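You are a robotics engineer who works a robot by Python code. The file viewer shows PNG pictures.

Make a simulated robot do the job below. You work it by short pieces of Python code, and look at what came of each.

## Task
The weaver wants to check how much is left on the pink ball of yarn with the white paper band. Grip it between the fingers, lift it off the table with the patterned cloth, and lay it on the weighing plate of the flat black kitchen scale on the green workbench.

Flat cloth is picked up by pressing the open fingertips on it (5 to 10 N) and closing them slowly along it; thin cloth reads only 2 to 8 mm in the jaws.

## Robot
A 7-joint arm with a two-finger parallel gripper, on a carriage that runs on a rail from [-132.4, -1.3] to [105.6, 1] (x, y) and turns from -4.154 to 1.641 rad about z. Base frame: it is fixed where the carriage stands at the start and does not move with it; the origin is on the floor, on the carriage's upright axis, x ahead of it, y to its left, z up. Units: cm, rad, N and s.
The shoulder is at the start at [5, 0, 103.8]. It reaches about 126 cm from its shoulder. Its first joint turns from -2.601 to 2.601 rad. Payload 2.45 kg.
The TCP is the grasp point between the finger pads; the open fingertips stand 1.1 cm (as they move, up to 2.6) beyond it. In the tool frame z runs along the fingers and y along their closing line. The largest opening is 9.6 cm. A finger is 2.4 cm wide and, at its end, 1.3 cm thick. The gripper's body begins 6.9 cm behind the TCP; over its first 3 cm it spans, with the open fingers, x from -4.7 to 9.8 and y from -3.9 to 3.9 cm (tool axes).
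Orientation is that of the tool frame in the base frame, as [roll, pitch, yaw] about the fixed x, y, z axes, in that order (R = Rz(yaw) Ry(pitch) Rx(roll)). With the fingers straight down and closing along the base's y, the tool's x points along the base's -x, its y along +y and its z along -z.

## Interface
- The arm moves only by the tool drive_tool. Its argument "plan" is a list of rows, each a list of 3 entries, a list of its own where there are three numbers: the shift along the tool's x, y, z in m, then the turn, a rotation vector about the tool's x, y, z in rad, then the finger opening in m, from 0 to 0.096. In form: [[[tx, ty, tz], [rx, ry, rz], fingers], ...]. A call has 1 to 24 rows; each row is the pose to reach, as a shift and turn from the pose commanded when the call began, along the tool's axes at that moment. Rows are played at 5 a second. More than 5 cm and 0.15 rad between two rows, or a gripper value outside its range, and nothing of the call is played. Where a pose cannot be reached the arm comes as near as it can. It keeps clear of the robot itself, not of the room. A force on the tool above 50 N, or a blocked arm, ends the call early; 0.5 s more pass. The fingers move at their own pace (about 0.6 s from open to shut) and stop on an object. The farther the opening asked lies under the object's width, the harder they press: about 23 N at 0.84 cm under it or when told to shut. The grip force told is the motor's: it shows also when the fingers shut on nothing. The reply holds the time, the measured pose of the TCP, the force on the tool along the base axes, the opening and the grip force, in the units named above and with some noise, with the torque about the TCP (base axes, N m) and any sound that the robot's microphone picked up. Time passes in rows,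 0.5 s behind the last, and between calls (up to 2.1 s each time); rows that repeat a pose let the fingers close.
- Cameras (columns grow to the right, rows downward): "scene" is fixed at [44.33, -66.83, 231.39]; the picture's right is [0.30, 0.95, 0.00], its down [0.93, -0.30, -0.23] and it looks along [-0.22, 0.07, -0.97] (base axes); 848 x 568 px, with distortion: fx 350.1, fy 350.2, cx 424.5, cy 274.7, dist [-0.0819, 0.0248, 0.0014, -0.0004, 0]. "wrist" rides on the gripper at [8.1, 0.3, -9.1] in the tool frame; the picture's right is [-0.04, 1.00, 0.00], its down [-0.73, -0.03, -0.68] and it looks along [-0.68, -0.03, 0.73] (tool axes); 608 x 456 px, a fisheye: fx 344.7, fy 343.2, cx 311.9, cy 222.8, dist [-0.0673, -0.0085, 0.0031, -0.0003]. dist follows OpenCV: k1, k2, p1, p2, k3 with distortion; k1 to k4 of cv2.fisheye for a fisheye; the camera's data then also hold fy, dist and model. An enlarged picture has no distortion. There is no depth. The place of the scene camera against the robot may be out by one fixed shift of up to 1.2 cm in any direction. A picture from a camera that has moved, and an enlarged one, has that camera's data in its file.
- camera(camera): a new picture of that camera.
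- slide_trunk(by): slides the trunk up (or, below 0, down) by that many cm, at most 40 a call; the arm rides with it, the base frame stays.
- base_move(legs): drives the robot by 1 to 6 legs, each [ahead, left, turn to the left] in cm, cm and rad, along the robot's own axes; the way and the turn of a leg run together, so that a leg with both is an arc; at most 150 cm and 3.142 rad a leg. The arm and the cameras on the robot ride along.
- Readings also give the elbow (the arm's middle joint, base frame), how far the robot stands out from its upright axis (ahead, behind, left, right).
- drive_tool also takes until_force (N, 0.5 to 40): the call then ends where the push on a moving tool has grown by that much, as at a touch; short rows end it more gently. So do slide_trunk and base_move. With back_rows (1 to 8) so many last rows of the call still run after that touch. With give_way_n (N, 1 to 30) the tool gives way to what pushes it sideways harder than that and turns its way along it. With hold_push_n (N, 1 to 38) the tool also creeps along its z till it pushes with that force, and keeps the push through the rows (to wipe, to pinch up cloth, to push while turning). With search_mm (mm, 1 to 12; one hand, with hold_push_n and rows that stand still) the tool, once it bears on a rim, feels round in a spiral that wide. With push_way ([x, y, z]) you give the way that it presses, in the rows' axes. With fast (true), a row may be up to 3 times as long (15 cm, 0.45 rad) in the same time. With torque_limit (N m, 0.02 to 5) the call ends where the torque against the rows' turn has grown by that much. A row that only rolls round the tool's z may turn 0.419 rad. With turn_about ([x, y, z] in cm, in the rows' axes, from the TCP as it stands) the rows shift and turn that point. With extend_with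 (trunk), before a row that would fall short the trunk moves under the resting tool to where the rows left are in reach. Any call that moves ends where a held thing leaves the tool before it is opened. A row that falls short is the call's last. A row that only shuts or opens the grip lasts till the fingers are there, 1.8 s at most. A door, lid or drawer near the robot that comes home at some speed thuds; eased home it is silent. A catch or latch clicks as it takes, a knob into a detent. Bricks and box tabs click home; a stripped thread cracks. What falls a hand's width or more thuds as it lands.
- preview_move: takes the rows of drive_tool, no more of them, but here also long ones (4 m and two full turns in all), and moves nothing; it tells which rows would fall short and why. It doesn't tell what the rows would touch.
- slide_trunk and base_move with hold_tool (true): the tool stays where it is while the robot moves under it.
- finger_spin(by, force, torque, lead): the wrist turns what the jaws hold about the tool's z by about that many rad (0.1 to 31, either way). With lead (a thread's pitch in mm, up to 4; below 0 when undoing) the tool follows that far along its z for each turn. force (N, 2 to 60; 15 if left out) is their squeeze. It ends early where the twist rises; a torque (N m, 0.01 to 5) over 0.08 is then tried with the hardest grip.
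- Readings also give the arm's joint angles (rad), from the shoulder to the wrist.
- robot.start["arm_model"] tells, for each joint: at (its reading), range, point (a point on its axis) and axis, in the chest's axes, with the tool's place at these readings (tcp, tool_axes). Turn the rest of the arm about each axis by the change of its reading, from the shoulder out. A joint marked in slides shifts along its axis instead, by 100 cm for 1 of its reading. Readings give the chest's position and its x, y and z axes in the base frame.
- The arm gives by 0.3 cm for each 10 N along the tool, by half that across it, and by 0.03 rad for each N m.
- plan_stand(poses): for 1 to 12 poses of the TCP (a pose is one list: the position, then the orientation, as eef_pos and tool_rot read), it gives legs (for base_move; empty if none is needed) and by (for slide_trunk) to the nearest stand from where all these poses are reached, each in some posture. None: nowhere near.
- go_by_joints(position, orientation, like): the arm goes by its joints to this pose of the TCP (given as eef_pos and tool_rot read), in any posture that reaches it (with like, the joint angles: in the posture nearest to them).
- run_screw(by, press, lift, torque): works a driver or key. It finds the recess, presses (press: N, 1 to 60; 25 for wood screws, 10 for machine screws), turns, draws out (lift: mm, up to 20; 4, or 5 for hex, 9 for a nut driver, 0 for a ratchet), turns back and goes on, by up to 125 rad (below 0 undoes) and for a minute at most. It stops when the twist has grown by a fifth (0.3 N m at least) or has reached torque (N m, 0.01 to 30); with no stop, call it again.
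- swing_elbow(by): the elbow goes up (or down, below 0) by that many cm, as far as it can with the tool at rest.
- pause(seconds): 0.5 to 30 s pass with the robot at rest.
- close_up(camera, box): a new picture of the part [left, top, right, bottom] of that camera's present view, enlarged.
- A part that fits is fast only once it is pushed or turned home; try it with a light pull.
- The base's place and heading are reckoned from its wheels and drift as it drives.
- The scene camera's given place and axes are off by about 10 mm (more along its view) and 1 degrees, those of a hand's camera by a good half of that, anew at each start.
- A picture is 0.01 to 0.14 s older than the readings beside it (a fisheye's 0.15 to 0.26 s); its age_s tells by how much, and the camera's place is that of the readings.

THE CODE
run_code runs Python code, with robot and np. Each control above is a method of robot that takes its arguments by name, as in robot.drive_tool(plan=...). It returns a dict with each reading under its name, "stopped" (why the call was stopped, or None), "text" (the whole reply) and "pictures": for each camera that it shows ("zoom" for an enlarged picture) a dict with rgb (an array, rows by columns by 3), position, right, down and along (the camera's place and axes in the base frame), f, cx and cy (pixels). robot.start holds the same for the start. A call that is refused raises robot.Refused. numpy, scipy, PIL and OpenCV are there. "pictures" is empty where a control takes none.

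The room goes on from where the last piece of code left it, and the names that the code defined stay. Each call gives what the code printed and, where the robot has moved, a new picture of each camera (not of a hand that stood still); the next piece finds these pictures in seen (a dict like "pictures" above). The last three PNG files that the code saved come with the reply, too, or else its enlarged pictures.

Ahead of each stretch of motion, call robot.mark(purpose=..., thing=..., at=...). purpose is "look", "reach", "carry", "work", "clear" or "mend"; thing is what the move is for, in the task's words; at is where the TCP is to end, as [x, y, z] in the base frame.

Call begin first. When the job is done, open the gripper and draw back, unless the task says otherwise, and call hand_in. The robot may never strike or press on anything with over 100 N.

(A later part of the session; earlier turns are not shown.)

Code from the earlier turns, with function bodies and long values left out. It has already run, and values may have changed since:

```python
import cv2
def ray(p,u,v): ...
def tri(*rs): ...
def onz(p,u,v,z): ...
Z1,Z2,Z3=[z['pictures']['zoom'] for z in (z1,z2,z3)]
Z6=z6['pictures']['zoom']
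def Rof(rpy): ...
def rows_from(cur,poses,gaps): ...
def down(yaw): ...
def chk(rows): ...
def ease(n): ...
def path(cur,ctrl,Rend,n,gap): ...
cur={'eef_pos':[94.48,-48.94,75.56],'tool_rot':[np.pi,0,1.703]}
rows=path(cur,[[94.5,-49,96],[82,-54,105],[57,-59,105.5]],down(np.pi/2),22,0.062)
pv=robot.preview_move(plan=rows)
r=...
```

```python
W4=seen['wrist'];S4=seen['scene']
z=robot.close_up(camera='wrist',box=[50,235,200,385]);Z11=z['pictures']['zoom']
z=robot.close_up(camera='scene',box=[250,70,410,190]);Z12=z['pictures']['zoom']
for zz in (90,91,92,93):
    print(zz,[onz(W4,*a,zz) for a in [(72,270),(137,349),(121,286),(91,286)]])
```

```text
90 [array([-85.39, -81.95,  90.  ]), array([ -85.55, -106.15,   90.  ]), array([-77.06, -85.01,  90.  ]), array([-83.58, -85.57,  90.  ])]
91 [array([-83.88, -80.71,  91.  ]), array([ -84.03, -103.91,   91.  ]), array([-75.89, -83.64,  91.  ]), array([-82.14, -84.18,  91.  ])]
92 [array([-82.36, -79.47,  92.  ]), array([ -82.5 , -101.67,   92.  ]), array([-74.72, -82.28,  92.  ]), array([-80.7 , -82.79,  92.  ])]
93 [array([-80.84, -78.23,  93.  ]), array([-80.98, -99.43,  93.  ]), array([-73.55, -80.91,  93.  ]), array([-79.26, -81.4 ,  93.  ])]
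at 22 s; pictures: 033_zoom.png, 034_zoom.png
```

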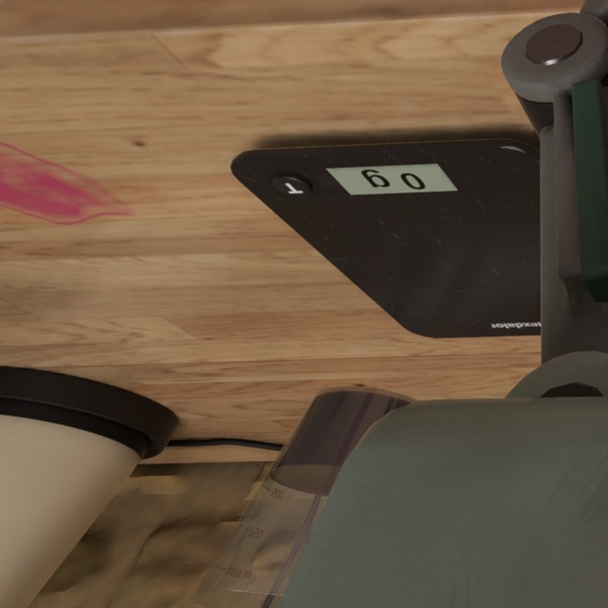

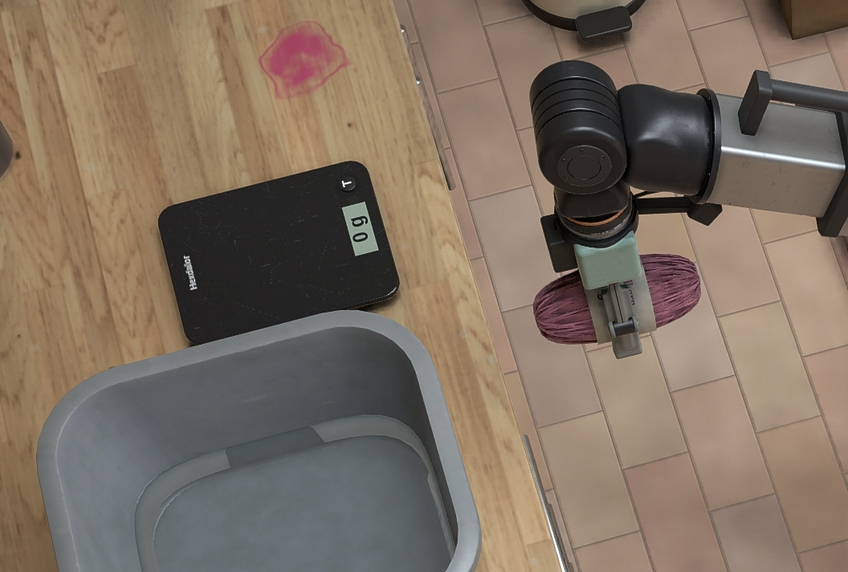

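```python
A=[(493,212),(524,205),(542,269),(510,276),(501,181),(290,276)]
B=[(351,194),(326,168),(438,164),(458,191),(292,186),(491,325)]
a=np.array([onz(Z2,*p,92)[:2] for p in A])
cor=np.array([onz(Z2,*p,92)[:2] for p in [(248,215),(521,145),(574,327),(292,398)]])
for zz in (91,91.5,92,92.5,93):
    b=np.array([onz(Z11,*p,zz)[:2] for p in B])
    M,_=cv2.estimateAffinePartial2D(a,b,method=cv2.LMEDS)
    sc=np.hypot(M[0,0],M[1,0])
    c=cor@M[:,:2].T+M[:,2]
    print(zz,'scale',round(sc,3),'rot',round(np.arctan2(M[1,0],M[0,0]),3),c.round(1).tolist(),c.mean(0).round(1))
print(b)
for p,q in zip(A,B): print(tri(ray(Z2,*p),ray(Z11,*q)))
print('tcp seen by scene',onz(Z12,617,300,105.3))
print('tub',[onz(W4,552,350,zz) for zz in (102,104,106)],[onz(S4,339,187,zz) for zz in (102,104,106)])
print('tub left',[onz(Z12,330,311,zz) for zz in (102,104,106)])
print('shelf edge',[onz(S4,186,60,zz) for zz in (130,140,150)], 'wall', onz(S4,214,200,90), 'shelf back',[onz(S4,111,170,zz) for zz in (130,140,150)])
print('jug',onz(Z6,258,245,90))
```

```text
91 scale 1.036 rot 0.03 [[-84.4, -104.6], [-84.8, -81.6], [-66.7, -81.0], [-66.5, -104.1]] [-75.6 -92.8]
91.5 scale 1.013 rot 0.03 [[-83.6, -103.4], [-84.1, -81.0], [-66.3, -80.4], [-66.1, -103.0]] [-75.  -91.9]
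92 scale 0.991 rot 0.03 [[-82.9, -102.3], [-83.3, -80.4], [-65.9, -79.8], [-65.8, -101.9]] [-74.5 -91.1]
92.5 scale 0.968 rot 0.03 [[-82.1, -101.2], [-82.5, -79.7], [-65.5, -79.1], [-65.4, -100.7]] [-73.9 -90.2]
93 scale 0.946 rot 0.03 [[-81.3, -100.0], [-81.7, -79.1], [-65.2, -78.5], [-65.0, -99.6]] [-73.3 -89.3]
[[-76.45 -82.18]
 [-76.49 -79.87]
 [-70.67 -79.84]
 [-70.68 -82.21]
 [-79.14 -81.3 ]
 [-75.23 -97.9 ]]
(array([-79.07, -84.18,  91.98]), [0.82, 0.82])
(array([-79.07, -81.7 ,  91.94]), [0.76, 0.76])
(array([-72.74, -81.6 ,  92.1 ]), [0.8, 0.8])
(array([-72.78, -84.12,  92.14]), [0.85, 0.85])
(array([-81.62, -82.94,  92.13]), [0.77, 0.77])
(array([ -77.58, -100.5 ,   92.38]), [1.02, 1.02])
tcp seen by scene [-50.64 -60.25 105.3 ]
tub [array([-19.69, -87.17, 102.  ]), array([-24.44, -81.39, 104.  ]), array([-29.2 , -75.62, 106.  ])] [array([-31.16, -79.45, 102.  ]), array([-29.99, -79.26, 104.  ]), array([-28.82, -79.06, 106.  ])]
tub left [array([-60.28, -86.47, 102.  ]), array([-58.67, -86.16, 104.  ]), array([-57.05, -85.86, 106.  ])]
shelf edge [array([ -84.99, -119.27,  130.  ]), array([ -72.23, -114.09,  140.  ]), array([ -59.48, -108.92,  150.  ])] wall [ -50.29 -136.65   90.  ] shelf back [array([ -46.79, -150.34,  130.  ]), array([ -37.81, -142.1 ,  140.  ]), array([ -28.82, -133.86,  150.  ])]
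jug [-100.06 -120.64   90.  ]
at 22 s; pictures: none, as the robot has not moved
```

```python
rows=path(r,[[-79,-60,106],[-75,-91,107],[-75,-92.3,98.5]],down(1.583),19,0.052)
print(chk(rows))
pv=robot.preview_move(plan=rows);print(pv['text'])
if 'every row' in pv['text'] and chk(rows)[0]<0.05:
    robot.mark(purpose='carry',thing='pink ball of yarn with the white paper band',at=[-75,-92.3,95.9])
    r=robot.drive_tool(plan=rows);print(r['text'])
    z=robot.close_up(camera='scene',box=[240,70,360,160]);Z13=z['pictures']['zoom']
```

```text
(np.float64(0.040400607486306396), np.float64(0.001910320955276176))
every row is in reach
t: 26.3
eef_pos: [-75.15, -92.2, 98.43]
tool_rot: [-3.141, -0.002, 1.584]
contact_force: [0.0, -0.3, -0.8]
moment: [0.0, -0.03, 0.03]
finger_gap: 5.48
gripper_force: 7.2
joint angles: [1.901, 1.735, 0.265, 0.265, -0.002, -1.737, -0.365]
elbow: [-71.78, -83.11, 118.47]
joints allow a turn about the tool's z of: [3.316, -2.618]
trunk travel left (down, up): [-54.3, 16.7]
robot x, y, heading: [-46.18, -0.61, -0.016]
stands out: [173.4, 107.3, 22.0, 97.1]
chest position: [-46.57, -0.55, 103.89]
chest axes: [[0.9998, -0.0207, 0.0], [0.0207, 0.9998, 0.0001], [0.0, -0.0001, 1.0]]
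at 26 s; pictures: scene, wrist, 037_zoom.png
```

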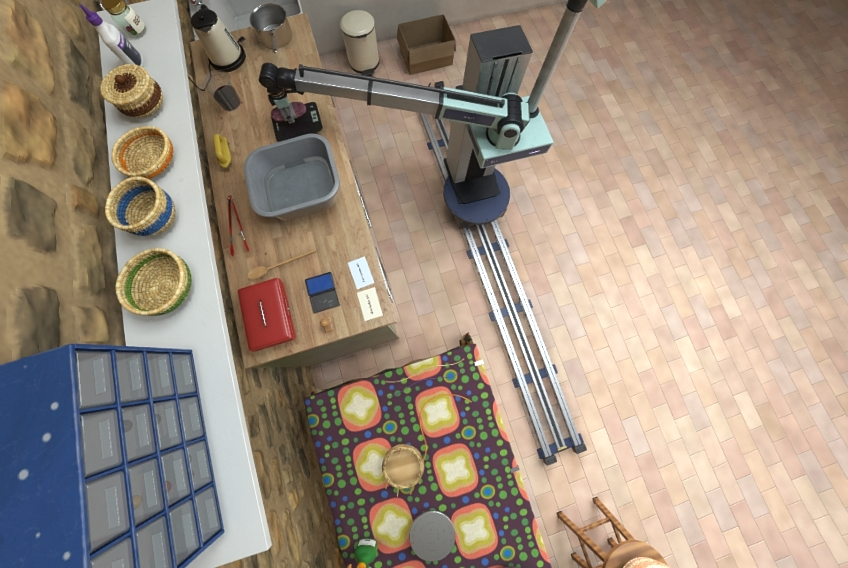

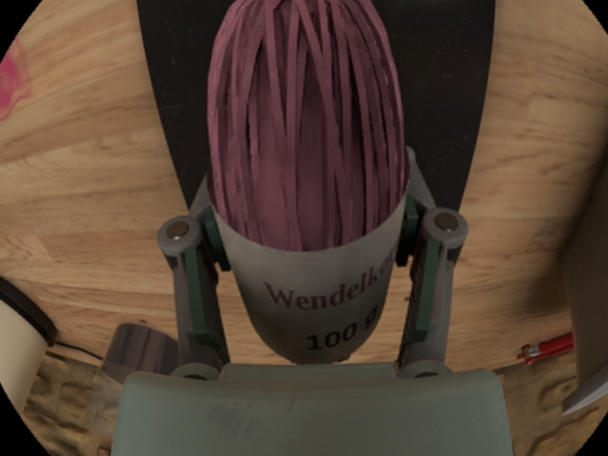

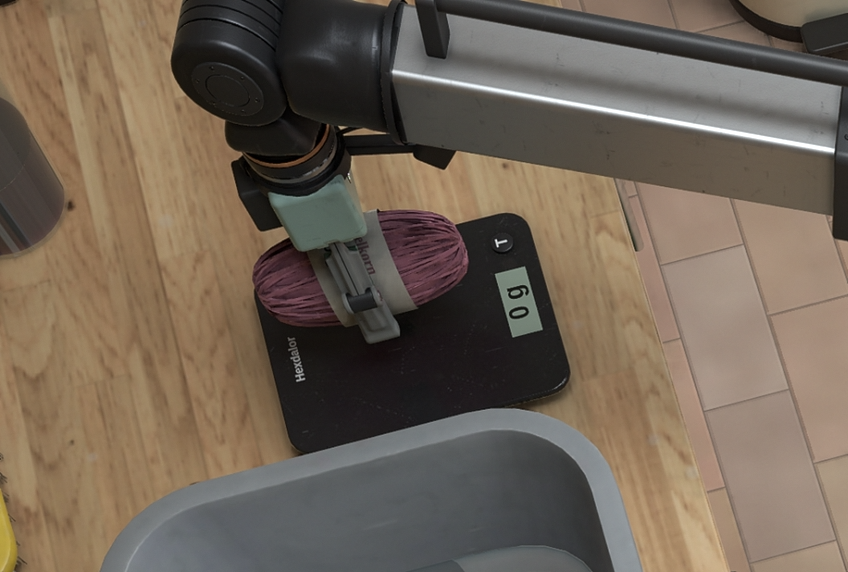

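```python
W5=seen['wrist']
for zz in (91.3,91.8,92.3):
    print(zz,[onz(W5,*a,zz)[:2] for a in [(138,5),(187,205),(495,5),(464,200)]])
print([onz(Z13,*a,98.4) for a in [(253,283),(467,252)]],[onz(Z13,*a,91.8) for a in [(504,305),(270,365),(400,432-6),(480,217)]])
```

```text
91.3 [array([-83.41, -84.04]), array([-83.17, -97.15]), array([-65.7 , -84.35]), array([-65.31, -97.16])]
91.8 [array([-83.15, -84.04]), array([-82.91, -96.75]), array([-65.98, -84.34]), array([-65.61, -96.76])]
92.3 [array([-82.88, -84.05]), array([-82.65, -96.34]), array([-66.26, -84.34]), array([-65.9 , -96.35])]
[array([ -79.16, -100.92,   98.4 ]), array([-76.9 , -84.79,  98.4 ])] [array([-77.21, -83.99,  91.8 ]), array([ -77.47, -102.86,   91.8 ]), array([-68.97, -94.28,  91.8 ]), array([-85.81, -83.94,  91.8 ])]
at 26 s; pictures: none, as the robot has not moved
```

```python
robot.mark(purpose='carry',thing='pink ball of yarn with the white paper band',at=[-74.45,-92.3,95.8])
zs=[97.9,97.4,96.9,96.5,96.2,95.95,95.75,95.55,95.35,95.15,94.95,94.75]
p0=np.array(r['eef_pos']);R0=Rof(r['tool_rot'])
poses=[([p0[0]+(0.7)*min(1,(i+1)/3),p0[1]-0.1*min(1,(i+1)/3),zz],R0) for i,zz in enumerate(zs)]
rows=rows_from(r,poses,[0.052]*len(zs))
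r=robot.drive_tool(plan=rows,until_force=2.0);print(r['text'])
z=robot.close_up(camera='scene',box=[240,70,360,160])
```

```text
t: 28.6
eef_pos: [-74.4, -92.37, 95.94]
tool_rot: [-3.141, -0.002, 1.584]
contact_force: [-0.1, 0.8, -0.6]
moment: [-0.01, -0.03, 0.02]
finger_gap: 5.48
gripper_force: 7.3
joint angles: [1.894, 1.71, 0.262, 0.262, -0.002, -1.71, -0.358]
elbow: [-71.05, -83.3, 116.04]
joints allow a turn about the tool's z of: [3.316, -2.618]
trunk travel left (down, up): [-54.3, 16.7]
robot x, y, heading: [-46.18, -0.61, -0.016]
stands out: [173.4, 107.3, 22.0, 97.2]
chest position: [-46.56, -0.54, 103.88]
chest axes: [[0.9998, -0.0207, 0.0], [0.0207, 0.9998, 0.0], [0.0, 0.0, 1.0]]
stopped in row 9: the force on the tool changed by as much as was asked; the commanded pose now lies on the row's line, as far along as the tool got
at 29 s; pictures: scene, wrist, 040_zoom.png
```

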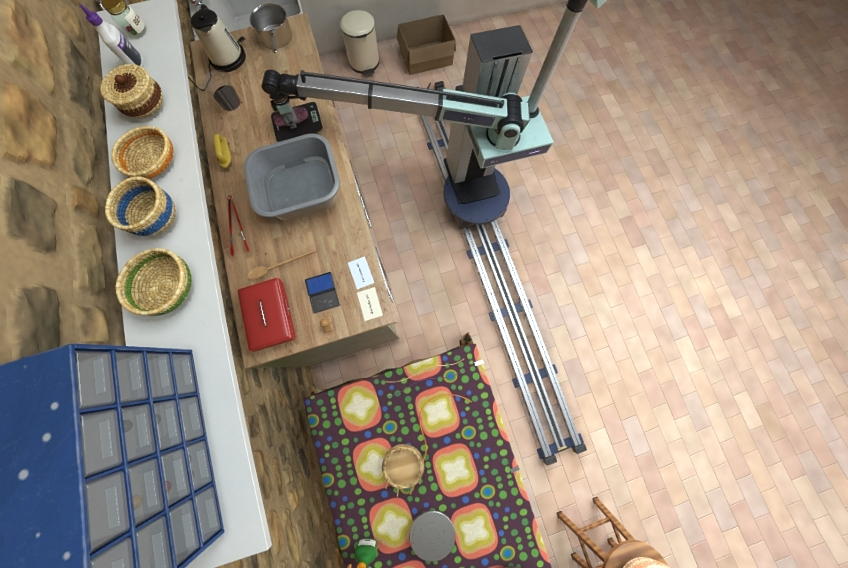

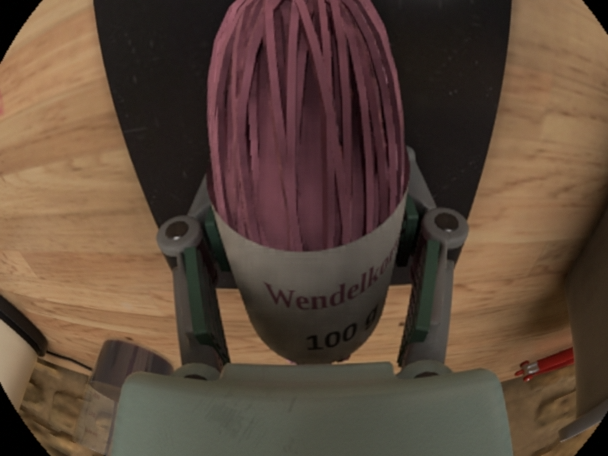

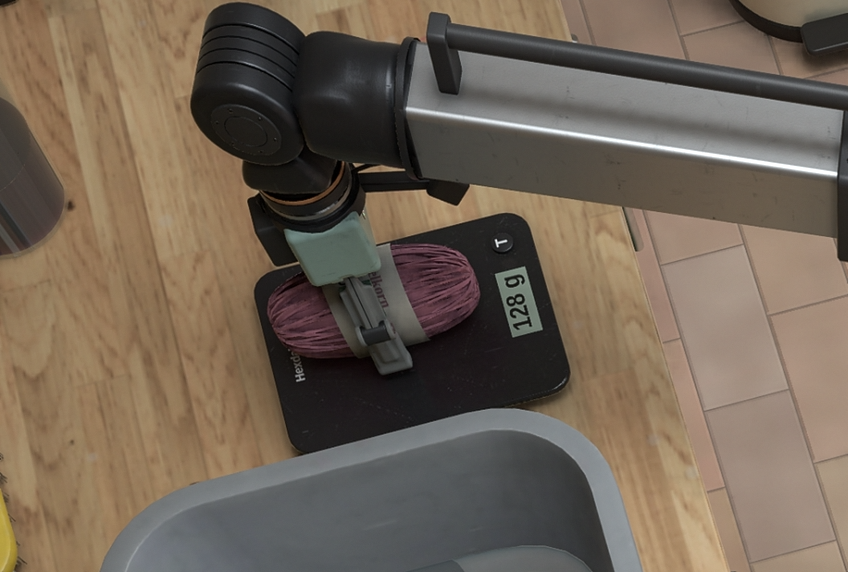

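```python
robot.mark(purpose='clear',thing='pink ball of yarn with the white paper band',at=[-74.4,-92.4,95.5])
gs=[0.06,0.067,0.074,0.081,0.088,0.096];dz=[0.001,0.0025,0.004,0.0045,0.0045,0.0045]
r=robot.drive_tool(plan=[[[0,0,d],[0,0,0],g] for d,g in zip(dz,gs)]);print(r['text'])
z=robot.close_up(camera='scene',box=[240,70,360,160])
```

```text
t: 30.6
eef_pos: [-74.22, -92.31, 95.43]
tool_rot: [-3.141, -0.002, 1.584]
contact_force: [0.5, -0.5, -0.5]
mean force: [-0.29, 0.24, 0.27]
moment: [0.01, 0.01, 0.03]
finger_gap: 9.54
gripper_force: 0.0
joint angles: [1.894, 1.705, 0.262, 0.262, -0.003, -1.707, -0.358]
elbow: [-71.22, -83.19, 115.71]
joints allow a turn about the tool's z of: [3.316, -2.618]
trunk travel left (down, up): [-54.3, 16.7]
robot x, y, heading: [-46.18, -0.61, -0.016]
stands out: [173.4, 107.3, 22.0, 97.2]
chest position: [-46.56, -0.54, 103.89]
chest axes: [[0.9998, -0.0207, 0.0], [0.0207, 0.9998, 0.0], [0.0, 0.0, 1.0]]
at 31 s; pictures: scene, wrist, 043_zoom.png
```

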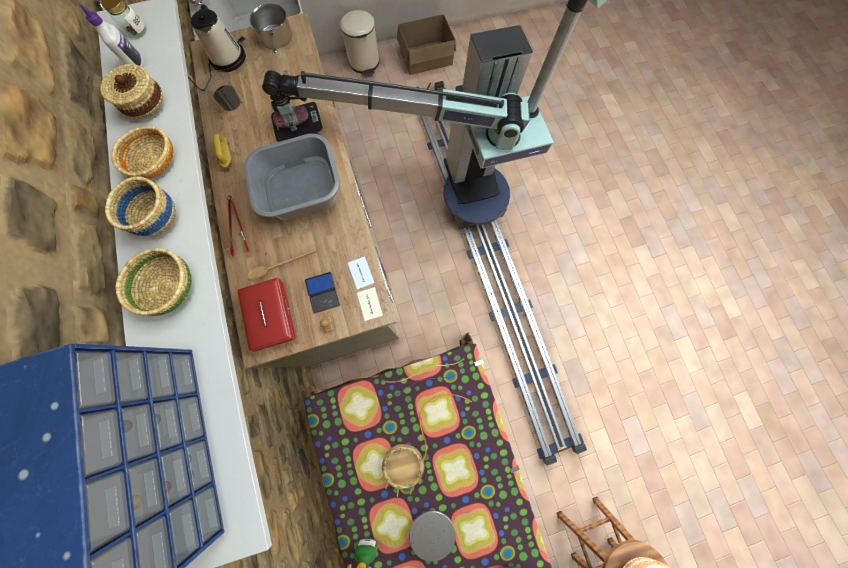

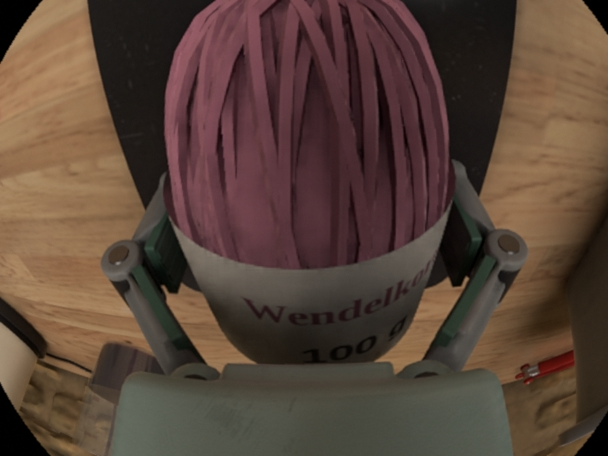

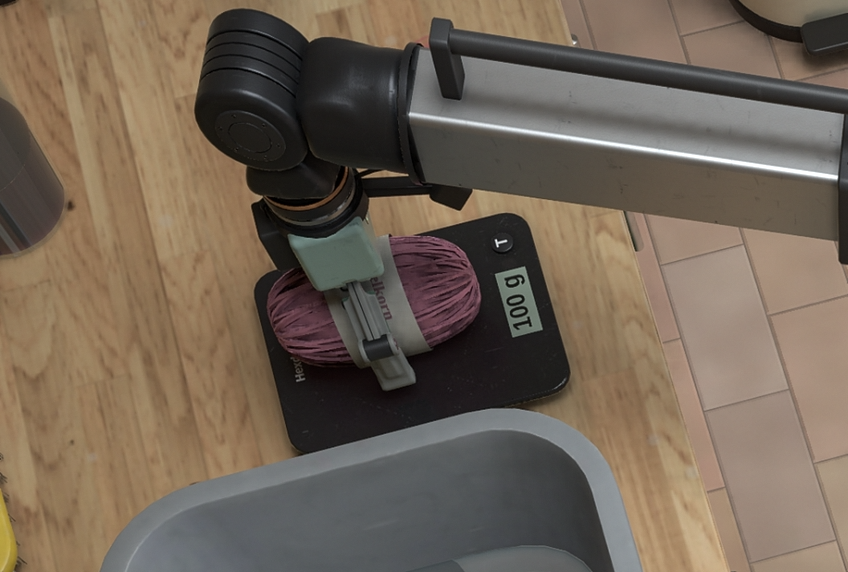

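```python
x,y,_=r['eef_pos']
rows=path(r,[[x,y,106],[x,y,113],[x+1,-76,114]],Rof(r['tool_rot']),13,0.096)
print(chk(rows))
pv=robot.preview_move(plan=rows);print(pv['text'])
if 'every row' in pv['text'] and chk(rows)[0]<0.05:
    robot.mark(purpose='clear',thing='pink ball of yarn with the white paper band',at=[x+1,-76,114])
    r=robot.drive_tool(plan=rows);print(r['text'])
    z=robot.close_up(camera='scene',box=[240,70,360,160])
    z=robot.close_up(camera='scene',box=[290,320,600,568])
```

```text
(np.float64(0.031007126344906506), np.float64(0.0))
every row is in reach
t: 33.6
eef_pos: [-73.32, -76.07, 114.04]
tool_rot: [-3.141, 0.0, 1.584]
contact_force: [0.2, 0.7, 1.2]
moment: [0.02, -0.04, 0.03]
finger_gap: 9.54
gripper_force: 0.1
joint angles: [1.95, 1.943, 0.209, 0.209, -0.002, -1.941, -0.414]
elbow: [-69.85, -67.4, 132.13]
joints allow a turn about the tool's z of: [3.316, -2.443]
trunk travel left (down, up): [-54.3, 16.7]
robot x, y, heading: [-46.18, -0.61, -0.016]
stands out: [173.4, 107.3, 22.0, 80.9]
chest position: [-46.56, -0.54, 103.89]
chest axes: [[0.9998, -0.0207, 0.0], [0.0207, 0.9998, 0.0], [0.0, 0.0, 1.0]]
at 34 s; pictures: scene, wrist, 047_zoom.png, 048_zoom.png
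```

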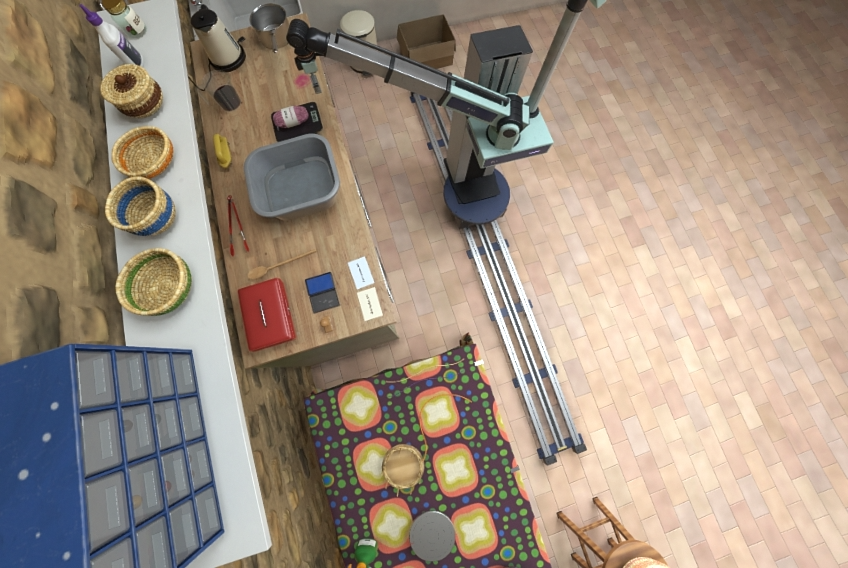

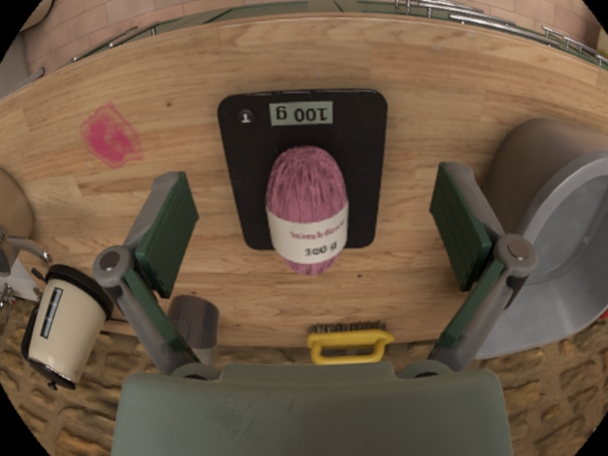

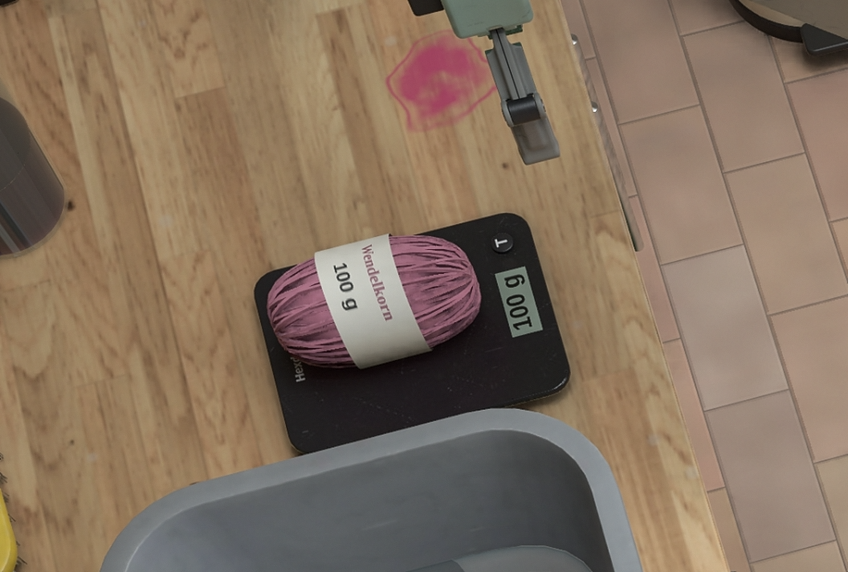

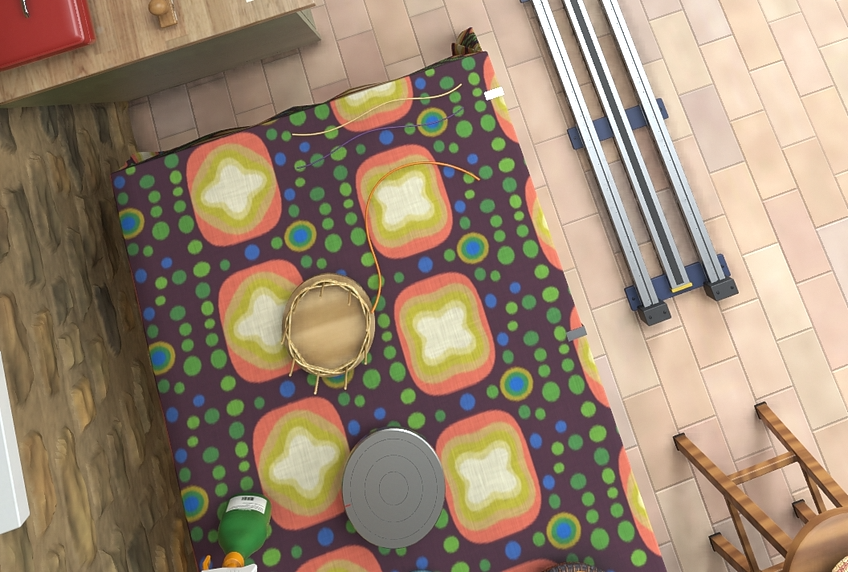

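Request:
hand_in()

```text
Handed in.
```

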